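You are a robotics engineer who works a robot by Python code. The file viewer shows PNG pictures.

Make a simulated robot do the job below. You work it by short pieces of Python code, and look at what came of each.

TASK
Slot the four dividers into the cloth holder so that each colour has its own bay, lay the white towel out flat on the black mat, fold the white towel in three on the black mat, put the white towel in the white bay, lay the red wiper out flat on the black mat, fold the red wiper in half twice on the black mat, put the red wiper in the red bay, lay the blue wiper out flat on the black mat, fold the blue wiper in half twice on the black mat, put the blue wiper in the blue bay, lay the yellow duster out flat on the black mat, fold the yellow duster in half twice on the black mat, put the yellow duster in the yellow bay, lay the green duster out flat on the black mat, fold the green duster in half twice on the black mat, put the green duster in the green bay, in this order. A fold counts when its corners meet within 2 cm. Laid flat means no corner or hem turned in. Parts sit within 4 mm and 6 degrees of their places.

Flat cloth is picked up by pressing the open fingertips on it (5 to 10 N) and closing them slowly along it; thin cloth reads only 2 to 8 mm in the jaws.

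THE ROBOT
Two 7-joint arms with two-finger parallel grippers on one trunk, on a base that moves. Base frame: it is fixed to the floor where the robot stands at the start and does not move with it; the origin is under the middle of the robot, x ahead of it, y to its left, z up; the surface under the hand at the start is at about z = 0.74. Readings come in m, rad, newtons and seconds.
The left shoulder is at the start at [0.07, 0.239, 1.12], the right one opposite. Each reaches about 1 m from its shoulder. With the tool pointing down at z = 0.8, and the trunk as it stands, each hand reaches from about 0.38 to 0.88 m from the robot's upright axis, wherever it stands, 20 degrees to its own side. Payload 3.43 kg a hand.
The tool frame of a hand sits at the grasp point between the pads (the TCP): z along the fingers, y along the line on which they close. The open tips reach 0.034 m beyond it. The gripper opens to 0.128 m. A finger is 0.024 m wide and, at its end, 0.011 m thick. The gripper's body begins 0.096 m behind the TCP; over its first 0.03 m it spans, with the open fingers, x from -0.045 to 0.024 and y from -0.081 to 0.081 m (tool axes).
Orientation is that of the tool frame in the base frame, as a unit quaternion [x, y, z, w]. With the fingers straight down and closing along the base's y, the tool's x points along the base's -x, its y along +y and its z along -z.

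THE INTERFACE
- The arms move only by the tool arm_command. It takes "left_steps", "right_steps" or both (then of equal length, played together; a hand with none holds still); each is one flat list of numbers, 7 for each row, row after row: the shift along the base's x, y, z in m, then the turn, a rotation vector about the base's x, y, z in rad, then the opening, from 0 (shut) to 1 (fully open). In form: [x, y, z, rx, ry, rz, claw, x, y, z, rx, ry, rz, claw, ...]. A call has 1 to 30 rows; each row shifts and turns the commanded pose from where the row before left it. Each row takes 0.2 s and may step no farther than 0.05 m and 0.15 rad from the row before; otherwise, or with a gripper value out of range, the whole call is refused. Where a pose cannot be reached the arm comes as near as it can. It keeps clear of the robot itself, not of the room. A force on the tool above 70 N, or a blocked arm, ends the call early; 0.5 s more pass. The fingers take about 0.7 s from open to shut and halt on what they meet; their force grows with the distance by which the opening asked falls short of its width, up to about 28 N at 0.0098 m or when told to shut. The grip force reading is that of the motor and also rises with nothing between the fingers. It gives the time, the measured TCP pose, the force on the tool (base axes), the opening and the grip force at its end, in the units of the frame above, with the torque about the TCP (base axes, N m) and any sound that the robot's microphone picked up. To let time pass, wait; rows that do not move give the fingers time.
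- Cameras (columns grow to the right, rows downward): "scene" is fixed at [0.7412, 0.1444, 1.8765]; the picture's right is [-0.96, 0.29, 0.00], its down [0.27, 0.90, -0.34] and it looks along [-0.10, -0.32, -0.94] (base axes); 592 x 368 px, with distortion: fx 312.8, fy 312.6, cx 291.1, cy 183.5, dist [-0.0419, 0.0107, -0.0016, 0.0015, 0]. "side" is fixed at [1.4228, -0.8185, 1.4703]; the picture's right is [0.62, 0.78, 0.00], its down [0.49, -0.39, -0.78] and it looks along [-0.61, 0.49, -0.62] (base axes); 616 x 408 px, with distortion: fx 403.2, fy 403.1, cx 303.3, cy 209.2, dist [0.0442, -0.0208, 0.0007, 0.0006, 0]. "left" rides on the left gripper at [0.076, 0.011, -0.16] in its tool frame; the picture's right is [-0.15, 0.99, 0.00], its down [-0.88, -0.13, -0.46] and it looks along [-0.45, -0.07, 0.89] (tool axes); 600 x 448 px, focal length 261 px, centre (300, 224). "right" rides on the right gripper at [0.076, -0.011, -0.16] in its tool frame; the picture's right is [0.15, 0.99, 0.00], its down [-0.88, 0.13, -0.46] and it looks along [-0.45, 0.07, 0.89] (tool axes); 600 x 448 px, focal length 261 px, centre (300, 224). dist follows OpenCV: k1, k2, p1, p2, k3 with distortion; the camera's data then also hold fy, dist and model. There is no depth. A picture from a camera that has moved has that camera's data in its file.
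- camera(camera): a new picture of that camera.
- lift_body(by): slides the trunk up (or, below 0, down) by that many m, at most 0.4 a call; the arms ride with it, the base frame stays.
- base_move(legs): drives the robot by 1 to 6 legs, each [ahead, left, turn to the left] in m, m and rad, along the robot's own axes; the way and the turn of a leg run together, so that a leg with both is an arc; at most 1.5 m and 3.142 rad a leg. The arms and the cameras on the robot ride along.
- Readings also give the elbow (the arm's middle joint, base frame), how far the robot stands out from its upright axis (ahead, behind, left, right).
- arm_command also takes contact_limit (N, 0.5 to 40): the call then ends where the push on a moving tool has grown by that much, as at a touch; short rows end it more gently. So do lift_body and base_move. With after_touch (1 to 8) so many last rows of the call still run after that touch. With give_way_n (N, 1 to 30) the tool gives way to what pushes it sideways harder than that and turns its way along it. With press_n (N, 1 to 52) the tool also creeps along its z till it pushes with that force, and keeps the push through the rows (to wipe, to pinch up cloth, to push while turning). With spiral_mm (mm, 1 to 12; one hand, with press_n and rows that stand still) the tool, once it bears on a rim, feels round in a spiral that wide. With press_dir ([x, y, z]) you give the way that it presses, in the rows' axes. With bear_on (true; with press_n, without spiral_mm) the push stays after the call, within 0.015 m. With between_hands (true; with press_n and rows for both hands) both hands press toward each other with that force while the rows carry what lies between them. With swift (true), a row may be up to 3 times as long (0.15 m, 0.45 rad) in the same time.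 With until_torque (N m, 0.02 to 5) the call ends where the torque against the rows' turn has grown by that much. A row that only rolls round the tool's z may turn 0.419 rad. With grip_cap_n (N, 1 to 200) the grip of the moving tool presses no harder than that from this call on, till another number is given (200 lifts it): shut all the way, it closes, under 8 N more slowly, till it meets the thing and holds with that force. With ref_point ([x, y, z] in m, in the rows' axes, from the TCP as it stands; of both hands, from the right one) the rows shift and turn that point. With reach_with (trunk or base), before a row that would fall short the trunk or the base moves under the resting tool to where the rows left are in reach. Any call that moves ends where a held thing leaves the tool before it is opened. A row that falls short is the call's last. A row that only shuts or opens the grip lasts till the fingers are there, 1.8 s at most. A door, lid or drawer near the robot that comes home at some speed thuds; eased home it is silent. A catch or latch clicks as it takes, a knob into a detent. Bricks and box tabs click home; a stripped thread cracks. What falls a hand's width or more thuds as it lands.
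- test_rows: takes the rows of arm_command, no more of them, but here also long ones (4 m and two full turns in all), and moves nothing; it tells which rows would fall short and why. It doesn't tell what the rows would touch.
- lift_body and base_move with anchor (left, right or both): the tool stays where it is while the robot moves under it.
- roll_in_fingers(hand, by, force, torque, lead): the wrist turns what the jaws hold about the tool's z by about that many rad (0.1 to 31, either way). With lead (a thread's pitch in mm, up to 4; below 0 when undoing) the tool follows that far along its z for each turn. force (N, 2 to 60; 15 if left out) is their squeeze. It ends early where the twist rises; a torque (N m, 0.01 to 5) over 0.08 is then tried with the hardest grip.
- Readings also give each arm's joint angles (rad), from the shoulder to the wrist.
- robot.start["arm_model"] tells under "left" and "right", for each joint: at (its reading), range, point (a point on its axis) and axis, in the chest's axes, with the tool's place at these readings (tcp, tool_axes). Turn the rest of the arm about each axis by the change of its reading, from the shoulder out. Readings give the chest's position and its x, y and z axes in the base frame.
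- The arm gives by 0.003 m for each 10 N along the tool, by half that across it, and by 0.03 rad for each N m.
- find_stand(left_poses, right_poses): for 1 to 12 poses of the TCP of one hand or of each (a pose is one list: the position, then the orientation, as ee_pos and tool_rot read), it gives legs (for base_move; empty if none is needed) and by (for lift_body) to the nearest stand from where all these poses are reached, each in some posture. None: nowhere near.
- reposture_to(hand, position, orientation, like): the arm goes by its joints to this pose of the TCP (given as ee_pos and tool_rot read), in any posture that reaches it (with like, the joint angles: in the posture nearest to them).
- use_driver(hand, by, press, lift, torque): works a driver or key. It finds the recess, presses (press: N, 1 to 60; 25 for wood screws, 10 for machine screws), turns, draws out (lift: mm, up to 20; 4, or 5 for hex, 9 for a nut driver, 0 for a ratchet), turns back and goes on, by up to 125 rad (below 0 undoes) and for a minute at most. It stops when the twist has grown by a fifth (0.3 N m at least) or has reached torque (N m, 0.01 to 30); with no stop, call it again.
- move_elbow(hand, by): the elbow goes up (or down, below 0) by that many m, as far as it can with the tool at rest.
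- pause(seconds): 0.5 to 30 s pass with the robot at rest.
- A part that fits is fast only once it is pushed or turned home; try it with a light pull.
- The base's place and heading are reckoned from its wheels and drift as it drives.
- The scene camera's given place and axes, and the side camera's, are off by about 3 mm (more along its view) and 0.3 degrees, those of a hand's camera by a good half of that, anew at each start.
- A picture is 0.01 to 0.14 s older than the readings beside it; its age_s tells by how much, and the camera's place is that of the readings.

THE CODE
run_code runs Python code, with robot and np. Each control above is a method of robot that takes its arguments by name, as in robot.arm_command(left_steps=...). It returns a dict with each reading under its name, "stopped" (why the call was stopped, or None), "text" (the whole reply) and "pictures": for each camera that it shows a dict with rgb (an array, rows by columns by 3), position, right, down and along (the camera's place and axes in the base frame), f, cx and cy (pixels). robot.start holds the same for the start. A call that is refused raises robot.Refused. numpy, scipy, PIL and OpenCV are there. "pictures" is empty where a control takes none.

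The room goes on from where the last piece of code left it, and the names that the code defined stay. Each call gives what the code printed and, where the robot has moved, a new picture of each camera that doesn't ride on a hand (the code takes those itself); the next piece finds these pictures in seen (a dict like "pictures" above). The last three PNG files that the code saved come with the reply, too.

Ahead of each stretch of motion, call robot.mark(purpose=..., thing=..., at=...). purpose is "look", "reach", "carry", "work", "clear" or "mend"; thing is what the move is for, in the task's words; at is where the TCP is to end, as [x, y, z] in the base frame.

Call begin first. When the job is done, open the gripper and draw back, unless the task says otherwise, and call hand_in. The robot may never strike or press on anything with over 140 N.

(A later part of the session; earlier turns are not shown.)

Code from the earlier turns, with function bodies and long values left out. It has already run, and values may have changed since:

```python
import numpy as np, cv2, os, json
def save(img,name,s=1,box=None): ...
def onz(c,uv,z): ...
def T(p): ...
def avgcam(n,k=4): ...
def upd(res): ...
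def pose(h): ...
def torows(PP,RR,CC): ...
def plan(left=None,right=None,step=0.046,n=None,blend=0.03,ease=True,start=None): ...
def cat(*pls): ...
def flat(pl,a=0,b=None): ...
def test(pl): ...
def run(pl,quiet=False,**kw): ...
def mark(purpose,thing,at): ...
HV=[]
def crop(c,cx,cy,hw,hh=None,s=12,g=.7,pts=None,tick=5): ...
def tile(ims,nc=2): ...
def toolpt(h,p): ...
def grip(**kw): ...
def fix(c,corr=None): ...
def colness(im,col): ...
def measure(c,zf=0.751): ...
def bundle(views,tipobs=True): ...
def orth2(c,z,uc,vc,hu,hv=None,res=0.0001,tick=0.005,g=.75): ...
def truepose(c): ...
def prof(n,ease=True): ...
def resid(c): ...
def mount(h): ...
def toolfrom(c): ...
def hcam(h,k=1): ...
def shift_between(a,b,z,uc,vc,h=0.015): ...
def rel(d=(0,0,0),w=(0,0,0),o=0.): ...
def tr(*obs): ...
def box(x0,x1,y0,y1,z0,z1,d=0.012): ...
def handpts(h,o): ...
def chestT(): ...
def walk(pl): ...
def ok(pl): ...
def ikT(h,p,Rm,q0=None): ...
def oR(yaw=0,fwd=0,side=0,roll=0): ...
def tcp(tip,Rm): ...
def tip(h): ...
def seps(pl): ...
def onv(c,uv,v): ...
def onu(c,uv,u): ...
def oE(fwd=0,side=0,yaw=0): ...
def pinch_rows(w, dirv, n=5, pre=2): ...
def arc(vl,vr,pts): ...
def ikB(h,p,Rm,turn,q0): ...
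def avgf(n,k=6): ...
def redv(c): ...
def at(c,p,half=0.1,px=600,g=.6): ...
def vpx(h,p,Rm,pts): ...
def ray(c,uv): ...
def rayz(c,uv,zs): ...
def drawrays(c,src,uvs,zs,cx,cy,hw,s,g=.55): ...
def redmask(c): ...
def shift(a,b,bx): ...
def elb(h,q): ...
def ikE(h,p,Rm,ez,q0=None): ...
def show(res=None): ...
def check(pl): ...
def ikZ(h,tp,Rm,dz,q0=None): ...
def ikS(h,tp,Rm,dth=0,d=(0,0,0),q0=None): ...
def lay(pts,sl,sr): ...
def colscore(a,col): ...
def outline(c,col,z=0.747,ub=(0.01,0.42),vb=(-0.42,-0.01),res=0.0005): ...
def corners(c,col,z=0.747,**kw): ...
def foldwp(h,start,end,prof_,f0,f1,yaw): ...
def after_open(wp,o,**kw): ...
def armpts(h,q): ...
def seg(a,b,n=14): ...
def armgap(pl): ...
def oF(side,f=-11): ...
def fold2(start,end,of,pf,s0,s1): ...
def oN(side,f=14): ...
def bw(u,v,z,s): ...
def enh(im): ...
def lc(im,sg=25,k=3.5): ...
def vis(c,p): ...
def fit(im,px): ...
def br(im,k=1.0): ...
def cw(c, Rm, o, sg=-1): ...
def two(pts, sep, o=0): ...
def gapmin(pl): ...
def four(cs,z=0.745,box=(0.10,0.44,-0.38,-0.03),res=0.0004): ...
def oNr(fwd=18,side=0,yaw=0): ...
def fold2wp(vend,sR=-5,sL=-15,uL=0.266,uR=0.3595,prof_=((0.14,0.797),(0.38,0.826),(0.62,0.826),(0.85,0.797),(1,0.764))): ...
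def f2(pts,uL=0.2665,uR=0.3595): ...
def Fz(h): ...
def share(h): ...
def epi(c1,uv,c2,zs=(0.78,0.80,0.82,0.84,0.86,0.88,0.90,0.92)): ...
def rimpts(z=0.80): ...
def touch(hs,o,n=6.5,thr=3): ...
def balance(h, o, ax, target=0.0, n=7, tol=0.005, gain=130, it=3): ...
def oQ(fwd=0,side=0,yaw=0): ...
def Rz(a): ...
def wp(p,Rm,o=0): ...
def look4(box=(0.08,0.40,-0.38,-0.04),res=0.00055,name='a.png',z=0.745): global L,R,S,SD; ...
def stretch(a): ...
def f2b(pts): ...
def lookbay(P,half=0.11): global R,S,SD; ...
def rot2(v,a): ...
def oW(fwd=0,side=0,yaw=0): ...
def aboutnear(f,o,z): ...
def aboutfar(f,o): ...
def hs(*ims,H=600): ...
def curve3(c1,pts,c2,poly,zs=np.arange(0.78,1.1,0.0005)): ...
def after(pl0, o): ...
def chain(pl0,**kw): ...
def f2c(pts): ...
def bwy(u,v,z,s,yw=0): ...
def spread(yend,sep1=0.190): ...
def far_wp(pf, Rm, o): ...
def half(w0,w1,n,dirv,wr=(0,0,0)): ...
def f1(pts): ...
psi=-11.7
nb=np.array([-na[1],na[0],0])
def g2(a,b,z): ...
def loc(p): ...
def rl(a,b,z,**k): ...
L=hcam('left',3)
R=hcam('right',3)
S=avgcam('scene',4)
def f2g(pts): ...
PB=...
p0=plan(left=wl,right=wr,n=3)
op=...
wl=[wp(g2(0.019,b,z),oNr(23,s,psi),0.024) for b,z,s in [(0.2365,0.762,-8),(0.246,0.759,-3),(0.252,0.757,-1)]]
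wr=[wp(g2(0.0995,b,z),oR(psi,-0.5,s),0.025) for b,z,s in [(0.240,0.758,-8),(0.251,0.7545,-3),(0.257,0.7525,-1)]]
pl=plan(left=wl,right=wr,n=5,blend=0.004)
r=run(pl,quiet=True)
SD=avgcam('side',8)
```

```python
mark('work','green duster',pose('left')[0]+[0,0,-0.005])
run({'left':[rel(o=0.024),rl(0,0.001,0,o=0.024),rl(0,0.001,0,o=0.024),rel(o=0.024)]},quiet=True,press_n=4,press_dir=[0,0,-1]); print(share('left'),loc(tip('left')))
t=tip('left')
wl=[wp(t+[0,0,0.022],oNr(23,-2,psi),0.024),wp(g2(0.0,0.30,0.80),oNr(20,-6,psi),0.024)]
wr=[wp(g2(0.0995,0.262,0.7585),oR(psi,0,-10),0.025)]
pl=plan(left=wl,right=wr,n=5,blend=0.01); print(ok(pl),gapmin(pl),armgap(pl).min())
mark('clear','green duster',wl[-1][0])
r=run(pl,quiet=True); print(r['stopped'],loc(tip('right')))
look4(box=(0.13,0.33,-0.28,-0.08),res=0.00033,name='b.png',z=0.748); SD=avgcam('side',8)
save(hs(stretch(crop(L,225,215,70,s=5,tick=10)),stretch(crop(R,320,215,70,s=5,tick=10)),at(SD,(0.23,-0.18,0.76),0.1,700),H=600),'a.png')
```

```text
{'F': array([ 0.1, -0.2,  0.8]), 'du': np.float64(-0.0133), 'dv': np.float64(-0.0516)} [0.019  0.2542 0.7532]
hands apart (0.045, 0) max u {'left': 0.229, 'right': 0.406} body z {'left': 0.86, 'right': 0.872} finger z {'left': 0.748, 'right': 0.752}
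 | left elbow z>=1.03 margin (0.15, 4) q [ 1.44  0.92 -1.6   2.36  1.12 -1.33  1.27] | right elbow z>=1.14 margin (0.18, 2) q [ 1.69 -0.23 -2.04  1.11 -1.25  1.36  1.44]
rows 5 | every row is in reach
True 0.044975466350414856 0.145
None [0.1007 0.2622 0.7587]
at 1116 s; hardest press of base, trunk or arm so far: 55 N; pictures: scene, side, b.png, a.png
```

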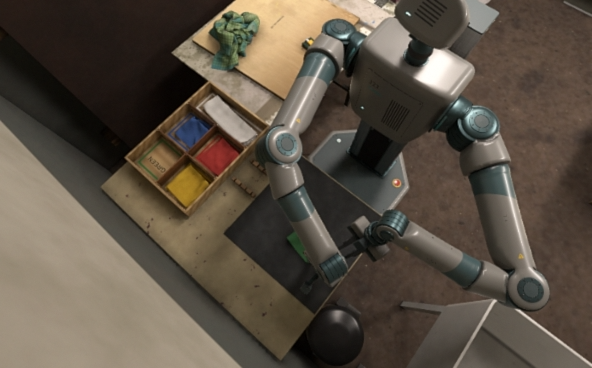

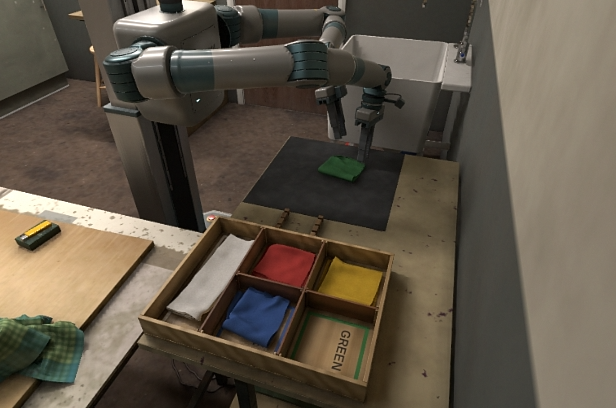

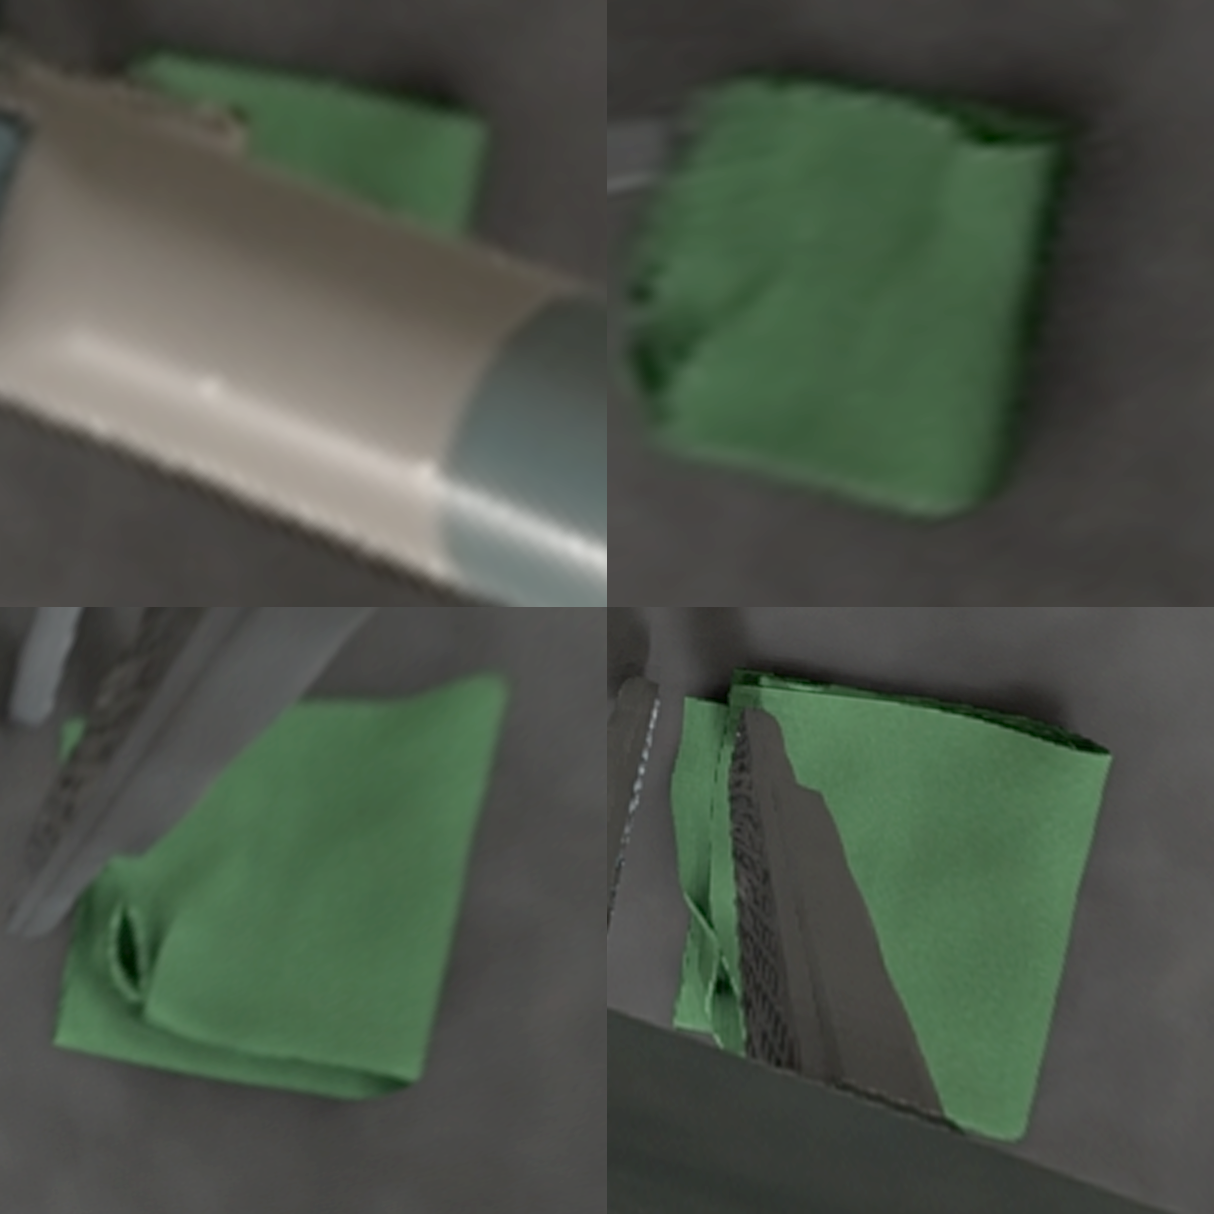

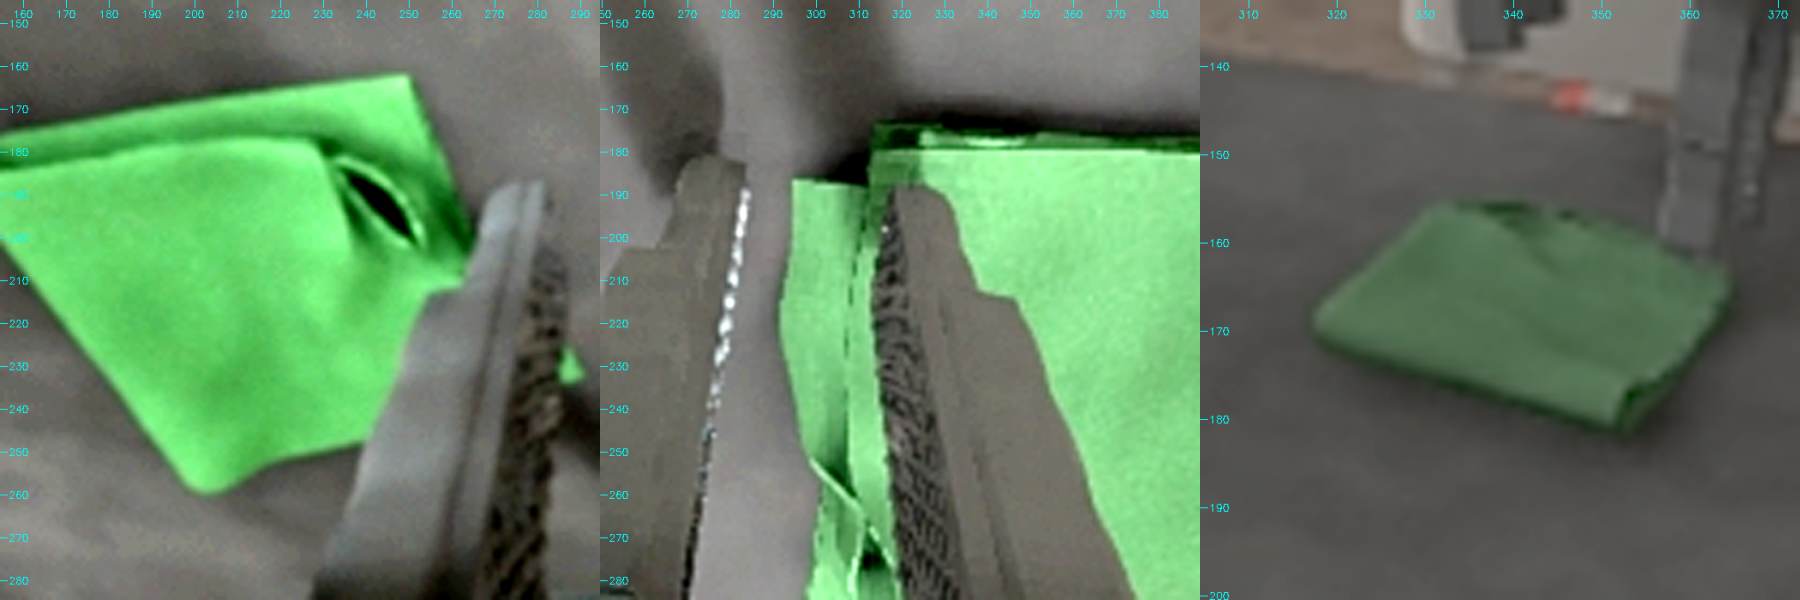

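```python
Rw=oR(psi,0,-11); yv=Rw[:,1]; print(yv)
def lead(a,b,z,o=0.08): return wp(g2(a,b,z)+yv*o/2,Rw,o)   # leading (left) pad edge
wr=[lead(0.098,0.2745,0.753,0.06),lead(0.098,0.272,0.7458),lead(0.098,0.265,0.7458),lead(0.101,0.2555,0.7458)]
wl=[wp((0.15,0.03,0.85),oNr(12,-4,-5),0.03)]
pl=plan(left=wl,right=wr,n=8,blend=0.003); print(ok(pl),gapmin(pl),armgap(pl).min())
mark('mend','green duster',wr[-1][0])
r=run(pl,quiet=True); print(r['stopped'],loc(tip('right')),share('right')['F'])
look4(box=(0.13,0.33,-0.28,-0.08),res=0.00033,name='b.png',z=0.748); SD=avgcam('side',8)
save(hs(stretch(crop(R,290,215,70,s=5,tick=10)),at(SD,(0.23,-0.18,0.76),0.1,700),H=700),'a.png')
```

```text
[-0.1991 -0.9612  0.1908]
hands apart (0.055, 0) max u {'left': 0.225, 'right': 0.407} body z {'left': 0.9, 'right': 0.865} finger z {'left': 0.791, 'right': 0.743}
 | left elbow z>=1.07 margin (0.08, 4) q [ 1.58  1.1  -1.55  2.43  1.41 -1.45  1.25] | right elbow z>=1.14 margin (0.18, 2) q [ 1.71 -0.13 -2.06  1.26 -1.28  1.33  1.49]
rows 8 | every row is in reach
True 0.05532918882064107 0.157
None [0.0993 0.2167 0.7531] [ 0.9 -0.3 -0.6]
at 1118 s; hardest press of base, trunk or arm so far: 55 N; pictures: scene, side, b.png, a.png
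```

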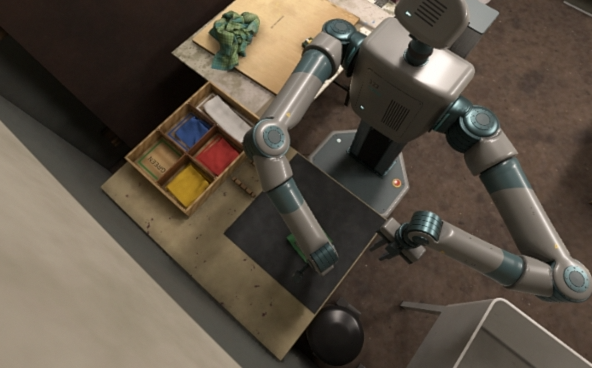

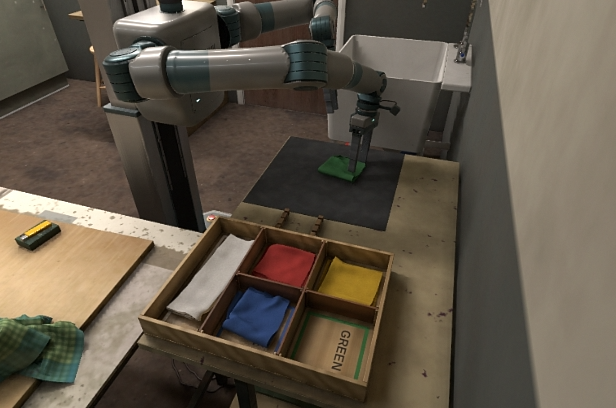

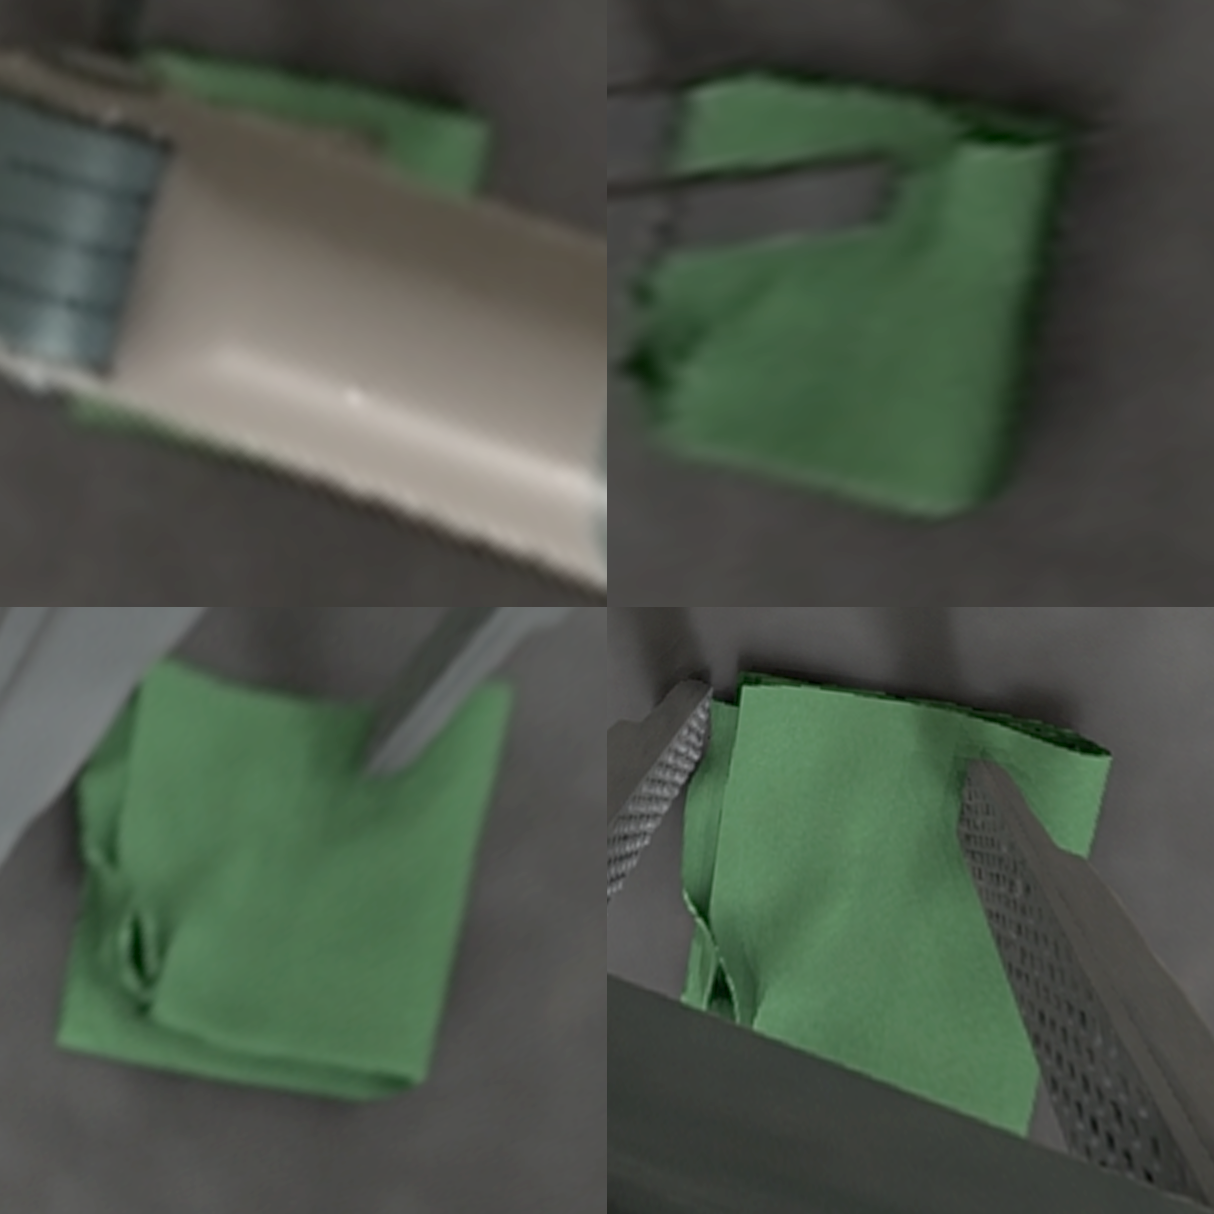

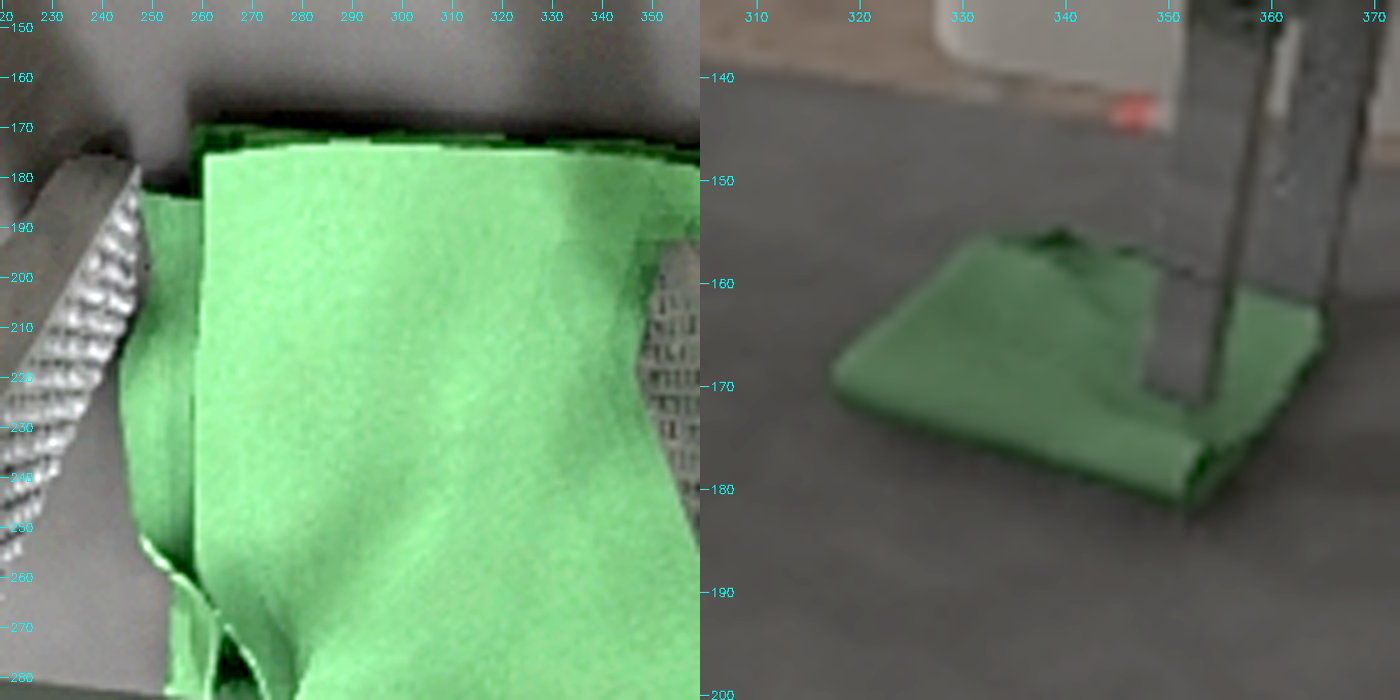

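```python
def trail(a,b,z,s=0,o=0.025): Rm=oR(psi,0,s); return wp(g2(a,b,z)-Rm[:,1]*o/2,Rm,o)
wr=[lead(0.099,0.260,0.760),trail(0.06,0.205,0.785,-5,0.045),trail(0.015,0.214,0.776,0),trail(0.014,0.221,0.760,1),trail(0.014,0.230,0.754,2),trail(0.014,0.239,0.7505,2)]
wl=[wp((0.17,0.10,0.88),oNr(10,-4,-10),0.05)]
pl=plan(left=wl,right=wr,n=11,blend=0.008); gm=gapmin(pl); good=ok(pl); print(good,gm,armgap(pl).min())
if good and gm>0.03:
    mark('work','green duster',wr[-1][0])
    r=run(pl,quiet=True); print(r['stopped'],loc(tip('right')),share('right')['F'])
    touch(['right'],0.025,n=7,thr=3.5)
    look4(box=(0.13,0.33,-0.28,-0.08),res=0.00033,name='b.png',z=0.748); SD=avgcam('side',8)
    save(hs(stretch(crop(R,320,150,90,s=4,tick=10)),at(SD,(0.23,-0.18,0.76),0.1,700),H=700),'a.png')
```

```text
hands apart (0.049, 7) max u {'left': 0.208, 'right': 0.399} body z {'left': 0.966, 'right': 0.864} finger z {'left': 0.846, 'right': 0.742}
 | left elbow z>=1.10 margin (0.08, 4) q [ 1.62  1.24 -1.5   2.28  1.57 -1.49  0.88] | right elbow z>=1.15 margin (0.27, 2) q [ 1.74 -0.07 -2.02  1.61 -1.41  1.07  1.8 ]
rows 11 | every row is in reach
True 0.048529561293161695 0.224
None [0.0135 0.252  0.7525] [-1.5 -1.4  1.3]
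right {'F': array([ 0.4, -1.9,  5.4]), 'du': np.float64(-0.0083), 'dv': np.float64(-0.0209)} [ 0.207  -0.1013  0.7521]
at 1122 s; hardest press of base, trunk or arm so far: 55 N; pictures: scene, side, b.png, a.png
```

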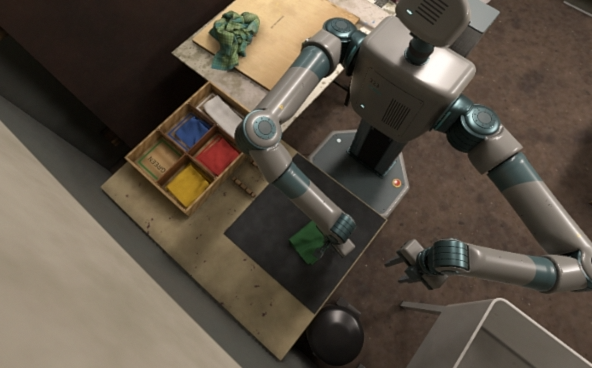

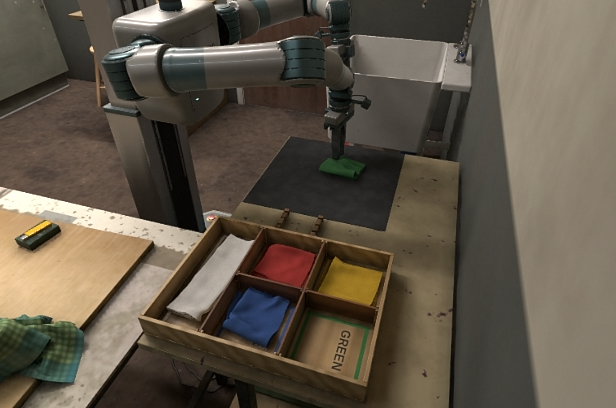

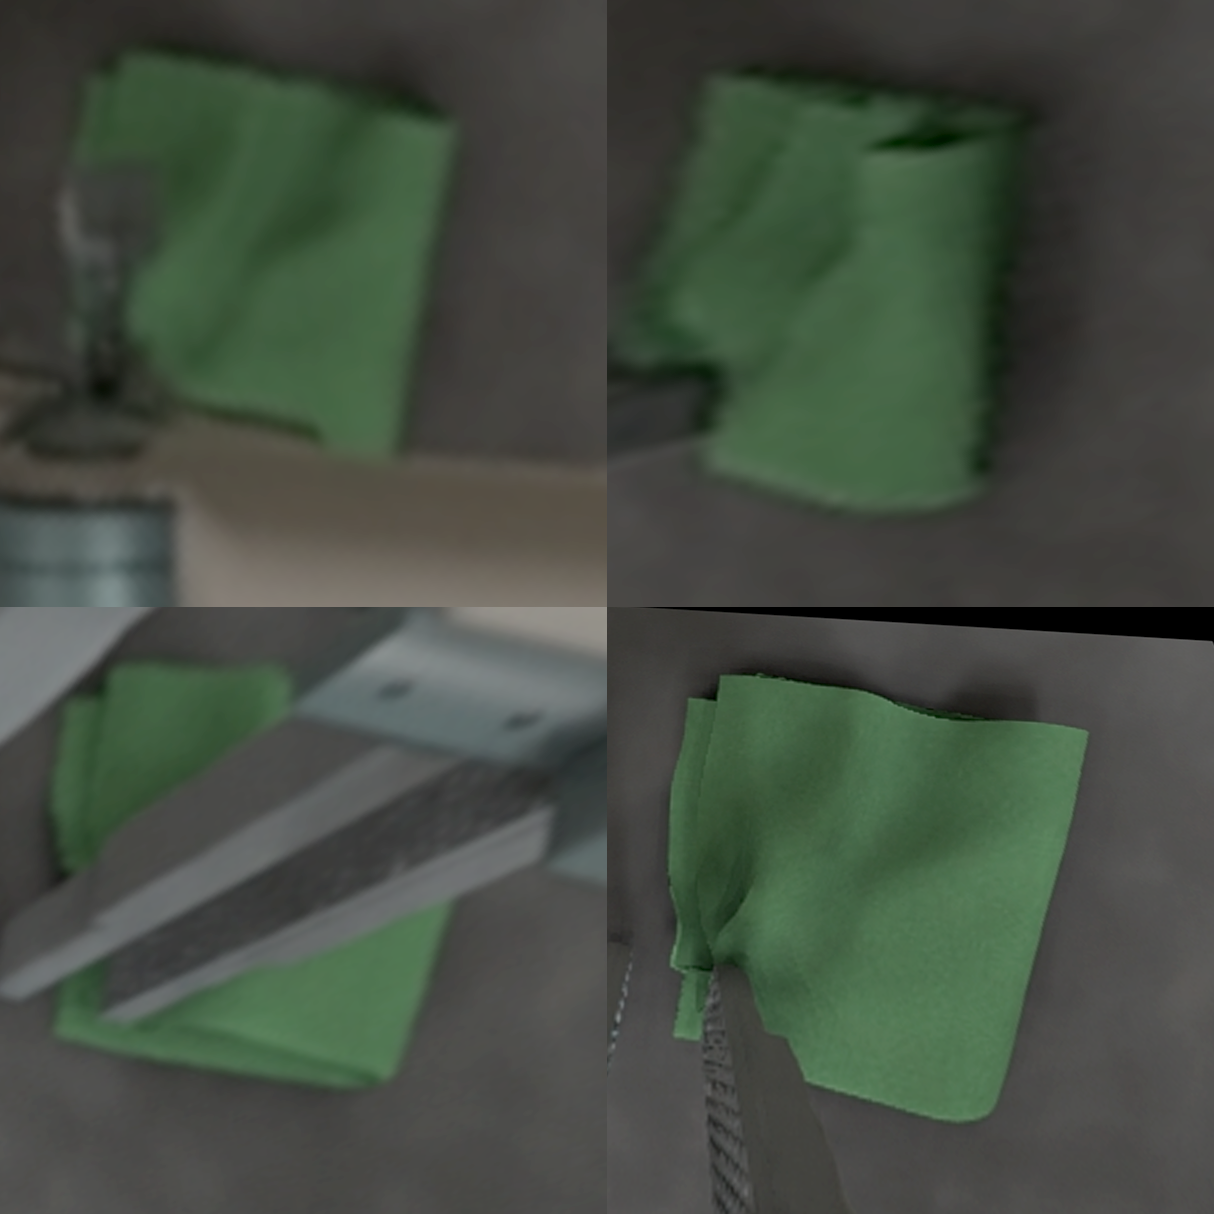

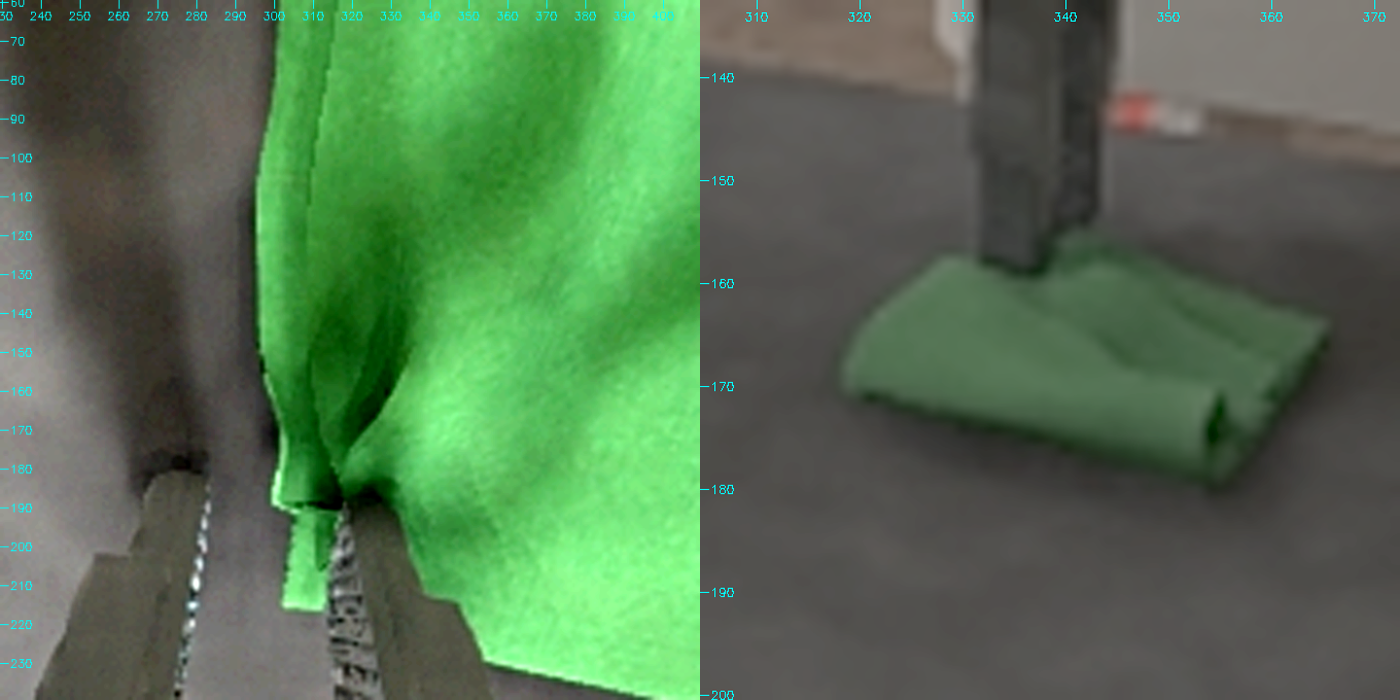

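```python
t=tip('right')
pl=plan(right=[wp(t+[0,0,0.02],oR(psi,0,2),0.025),wp(g2(0.03,0.245,0.80),oR(psi,0,0),0.05)],n=4,blend=0.01)
mark('clear','green duster',tcp(g2(0.03,0.245,0.80),oR(psi)))
r=run(pl,quiet=True); upd(robot.pause(seconds=0.5))
look4(box=(0.13,0.33,-0.28,-0.08),res=0.00033,name='b.png',z=0.748); SD=avgcam('side',8); L=hcam('left',6); R=hcam('right',4)
P=g2(0.03,0.235,0.752)
save(hs(stretch(at(R,P,0.05,700,g=.8)),stretch(at(L,P,0.05,700,g=.8)),at(SD,(0.23,-0.18,0.76),0.1,700),H=600),'a.png')
```

```text
at 1124 s; hardest press of base, trunk or arm so far: 55 N; pictures: scene, side, b.png, a.png
```

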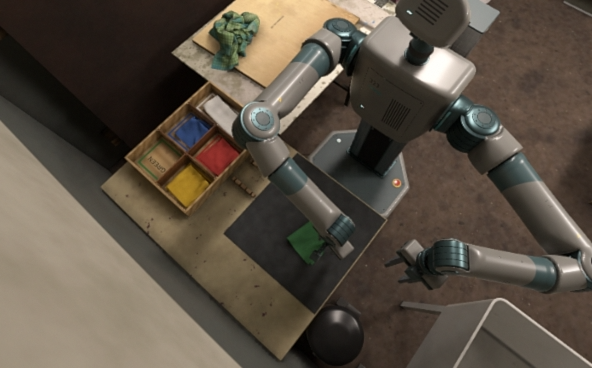

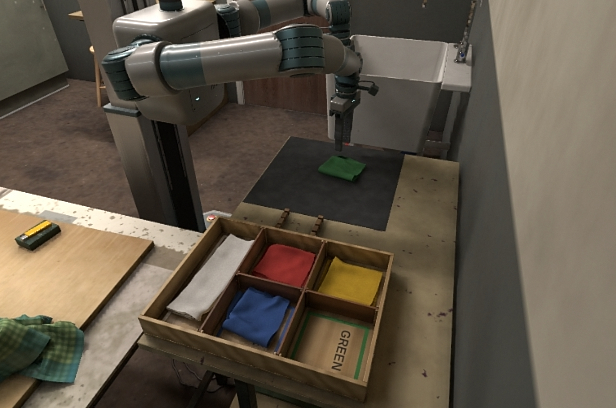

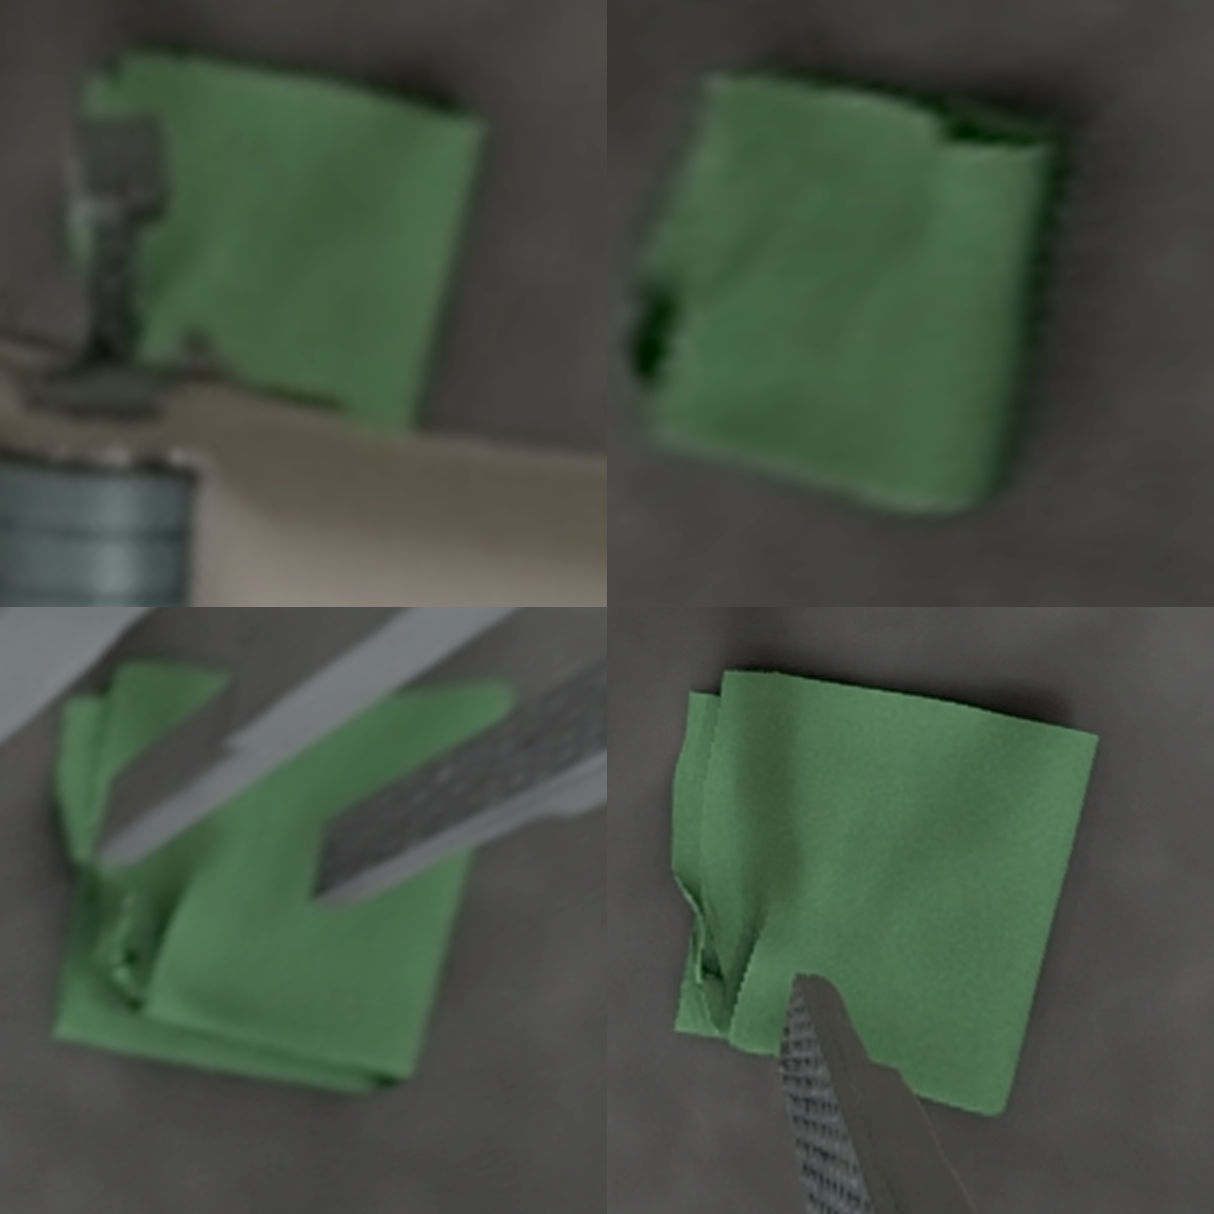

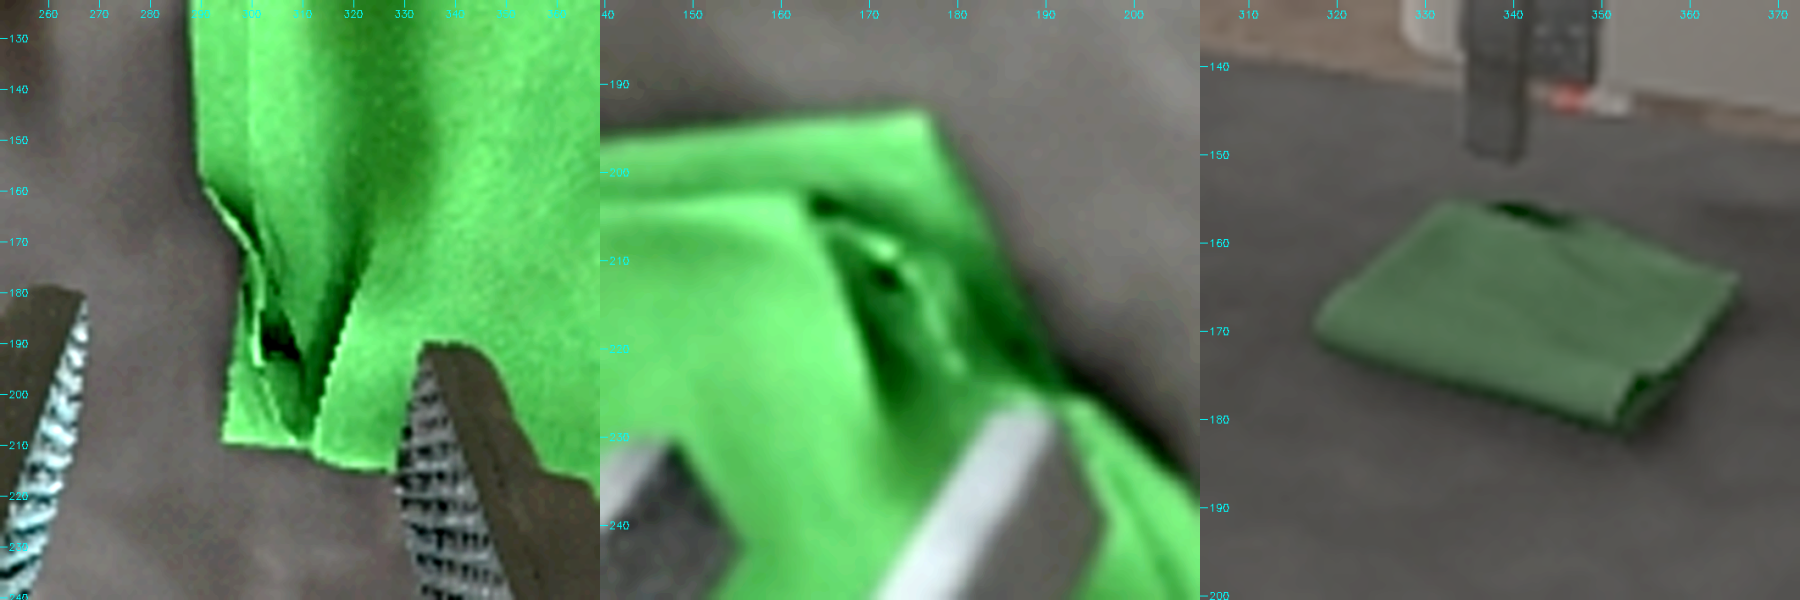

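```python
def show3(n,*obs):
    p,e=tr(*obs); print(n,p,loc(p),e); return p
B0=show3('bottom crease corner',(R,(294.3,209.2)),(L,(176.3,193.3)))
Tc=show3('top crease corner',(R,(301.5,193)),(L,(173,209)))
show3('ridge end',(R,(312,211.5)),(L,(162,203)))
show3('valley',(R,(308,209)),(L,(165,206)))
show3('ridge mid',(R,(319,182)),(L,(170,222)))
show3('hem3',(R,(291,159)),(L,(193,226)))
P=g2(0.105,0.25,0.75)
save(hs(stretch(at(R,P,0.03,700,g=.8)),stretch(at(L,P,0.03,700,g=.8)),stretch(at(S,P,0.04,700,g=.8)),H=600),'a.png')
```

```text
bottom crease corner [ 0.1895 -0.1013  0.7439] [-0.0032  0.2472  0.7439] [0.99, 0.79]
top crease corner [ 0.2084 -0.1116  0.754 ] [0.0174 0.2409 0.754 ] [1.86, 1.37]
ridge end [ 0.1919 -0.1194  0.7579] [0.0028 0.23   0.7579] [0.53, 0.42]
valley [ 0.1962 -0.1156  0.761 ] [0.0063 0.2345 0.761 ] [0.47, 0.36]
ridge mid [ 0.2226 -0.1267  0.7606] [0.0344 0.229  0.7606] [0.61, 0.42]
hem3 [ 0.2431 -0.1025  0.754 ] [0.0495 0.2569 0.754 ] [0.15, 0.1]
at 1124 s; hardest press of base, trunk or arm so far: 55 N; pictures: a.png
```

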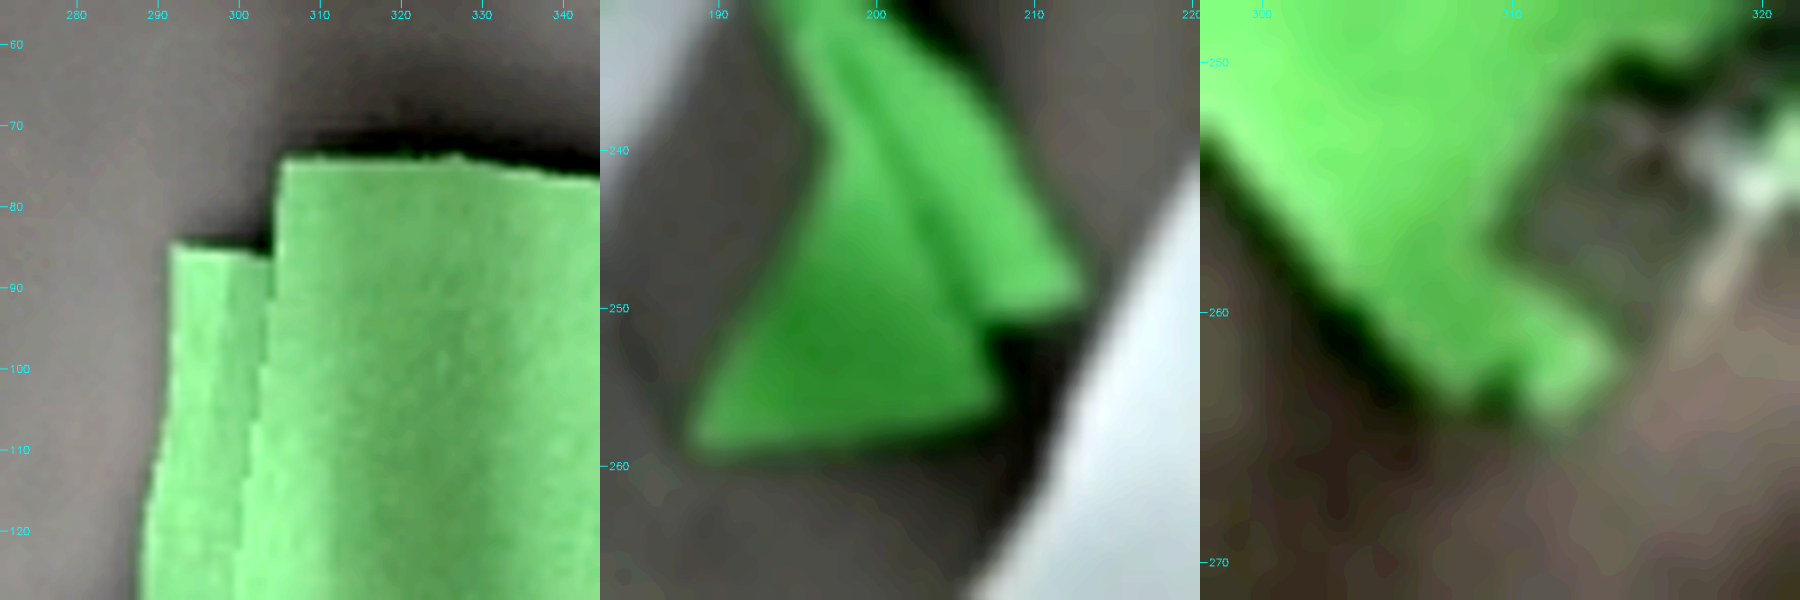

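```python
C3=show3('C3',(R,(291.7,84.3)),(L,(213,249.5)))
C4=show3('C4',(R,(305.3,74)),(L,(208,256.5)))
Rs_=[c for c in HV[-16:] if c['h']=='right']
for c in Rs_: print(T(c['position']).round(3), round(c['open'],3))
C1=T(onz(fix(Rs_[-5]),(311.5,174.5),0.7445)); print(C1,loc(C1))
save(np.hstack([cv2.resize(stretch(at(c,g2(0.105,0.25,0.75),0.025,500,g=.5)),(450,450)) for c in Rs_[-6:-2]]),'a.png')
```

```text
C3 [ 0.3029 -0.1068  0.7432] [0.109  0.2648 0.7432] [0.47, 0.23]
C4 [ 0.3096 -0.1182  0.75  ] [0.1178 0.255  0.75  ] [0.74, 0.34]
[ 0.362 -0.11   0.954] 0.003
[ 0.377 -0.087  0.952] 0.025
[ 0.372 -0.112  0.946] 0.025
[ 0.377 -0.081  0.946] 0.025
[ 0.369 -0.12   0.941] 0.08
[ 0.28  -0.11   0.945] 0.025
[ 0.299 -0.113  0.99 ] 0.05
[ 0.299 -0.113  0.99 ] 0.05
[ 0.3078 -0.1207  0.7445] [0.1166 0.2522 0.7445]
at 1124 s; hardest press of base, trunk or arm so far: 55 N; pictures: a.png
```

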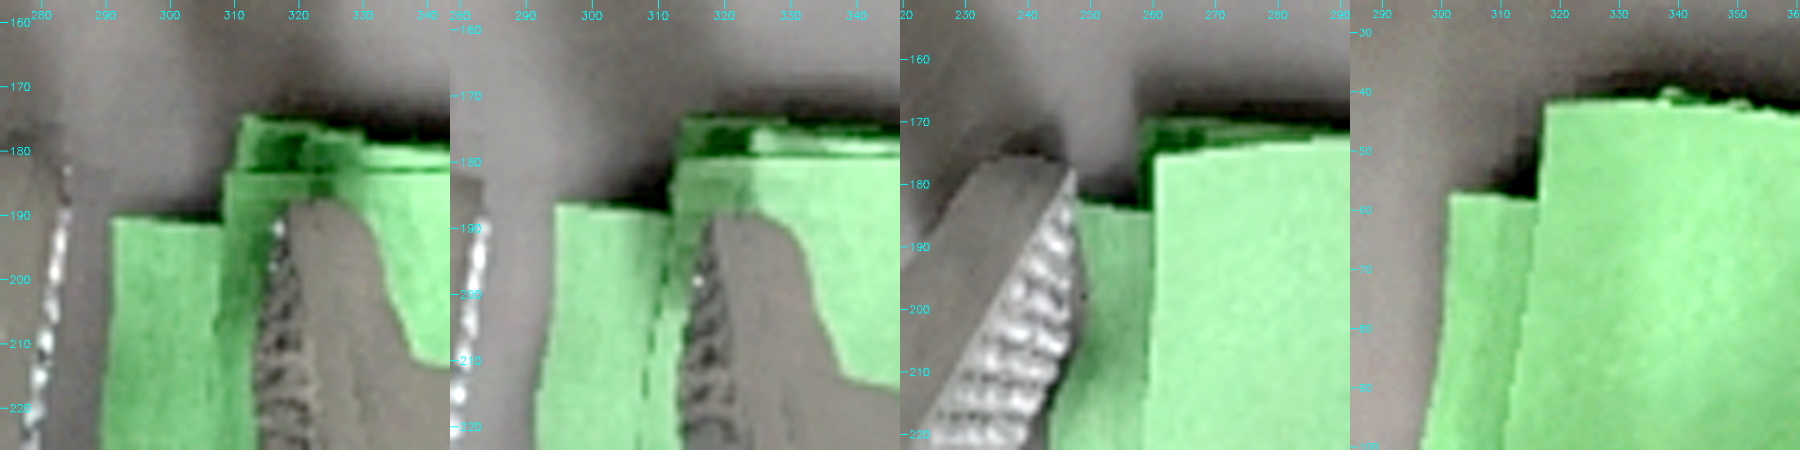

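```python
Rm=oR(psi,0,7)
pl=plan(right=[wp(g2(0.017,0.2235,0.772),Rm,0.020),wp(g2(0.017,0.2245,0.755),Rm,0.020)],n=5,blend=0.008); print(ok(pl))
mark('mend','green duster',tcp(g2(0.017,0.232,0.749),Rm))
r=run(pl,quiet=True)
touch(['right'],0.020,n=8,thr=4); print(loc(tip('right')))
L=hcam('left',4); R=hcam('right',3); SD=avgcam('side',6)
P=g2(0.02,0.23,0.752)
save(hs(stretch(at(R,P,0.05,700,g=.8)),stretch(at(L,P,0.05,700,g=.8)),at(SD,(0.23,-0.18,0.76),0.1,700),H=600),'a.png')
```

```text
hands apart (0.051, 0) max u {'left': 0.208, 'right': 0.327} body z {'left': 0.998, 'right': 0.874} finger z {'left': 0.876, 'right': 0.752}
 | right elbow z>=1.17 margin (0.35, 2) q [ 1.74  0.05 -2.02  1.75 -1.5   0.99  1.85]
rows 5 | every row is in reach
True
right {'F': array([-0.5,  1.1,  4.1]), 'du': np.float64(-0.0035), 'dv': np.float64(-0.0142)} [ 0.2048 -0.1272  0.7475]
[0.017  0.2249 0.7475]
at 1126 s; hardest press of base, trunk or arm so far: 55 N; pictures: scene, side, a.png
```

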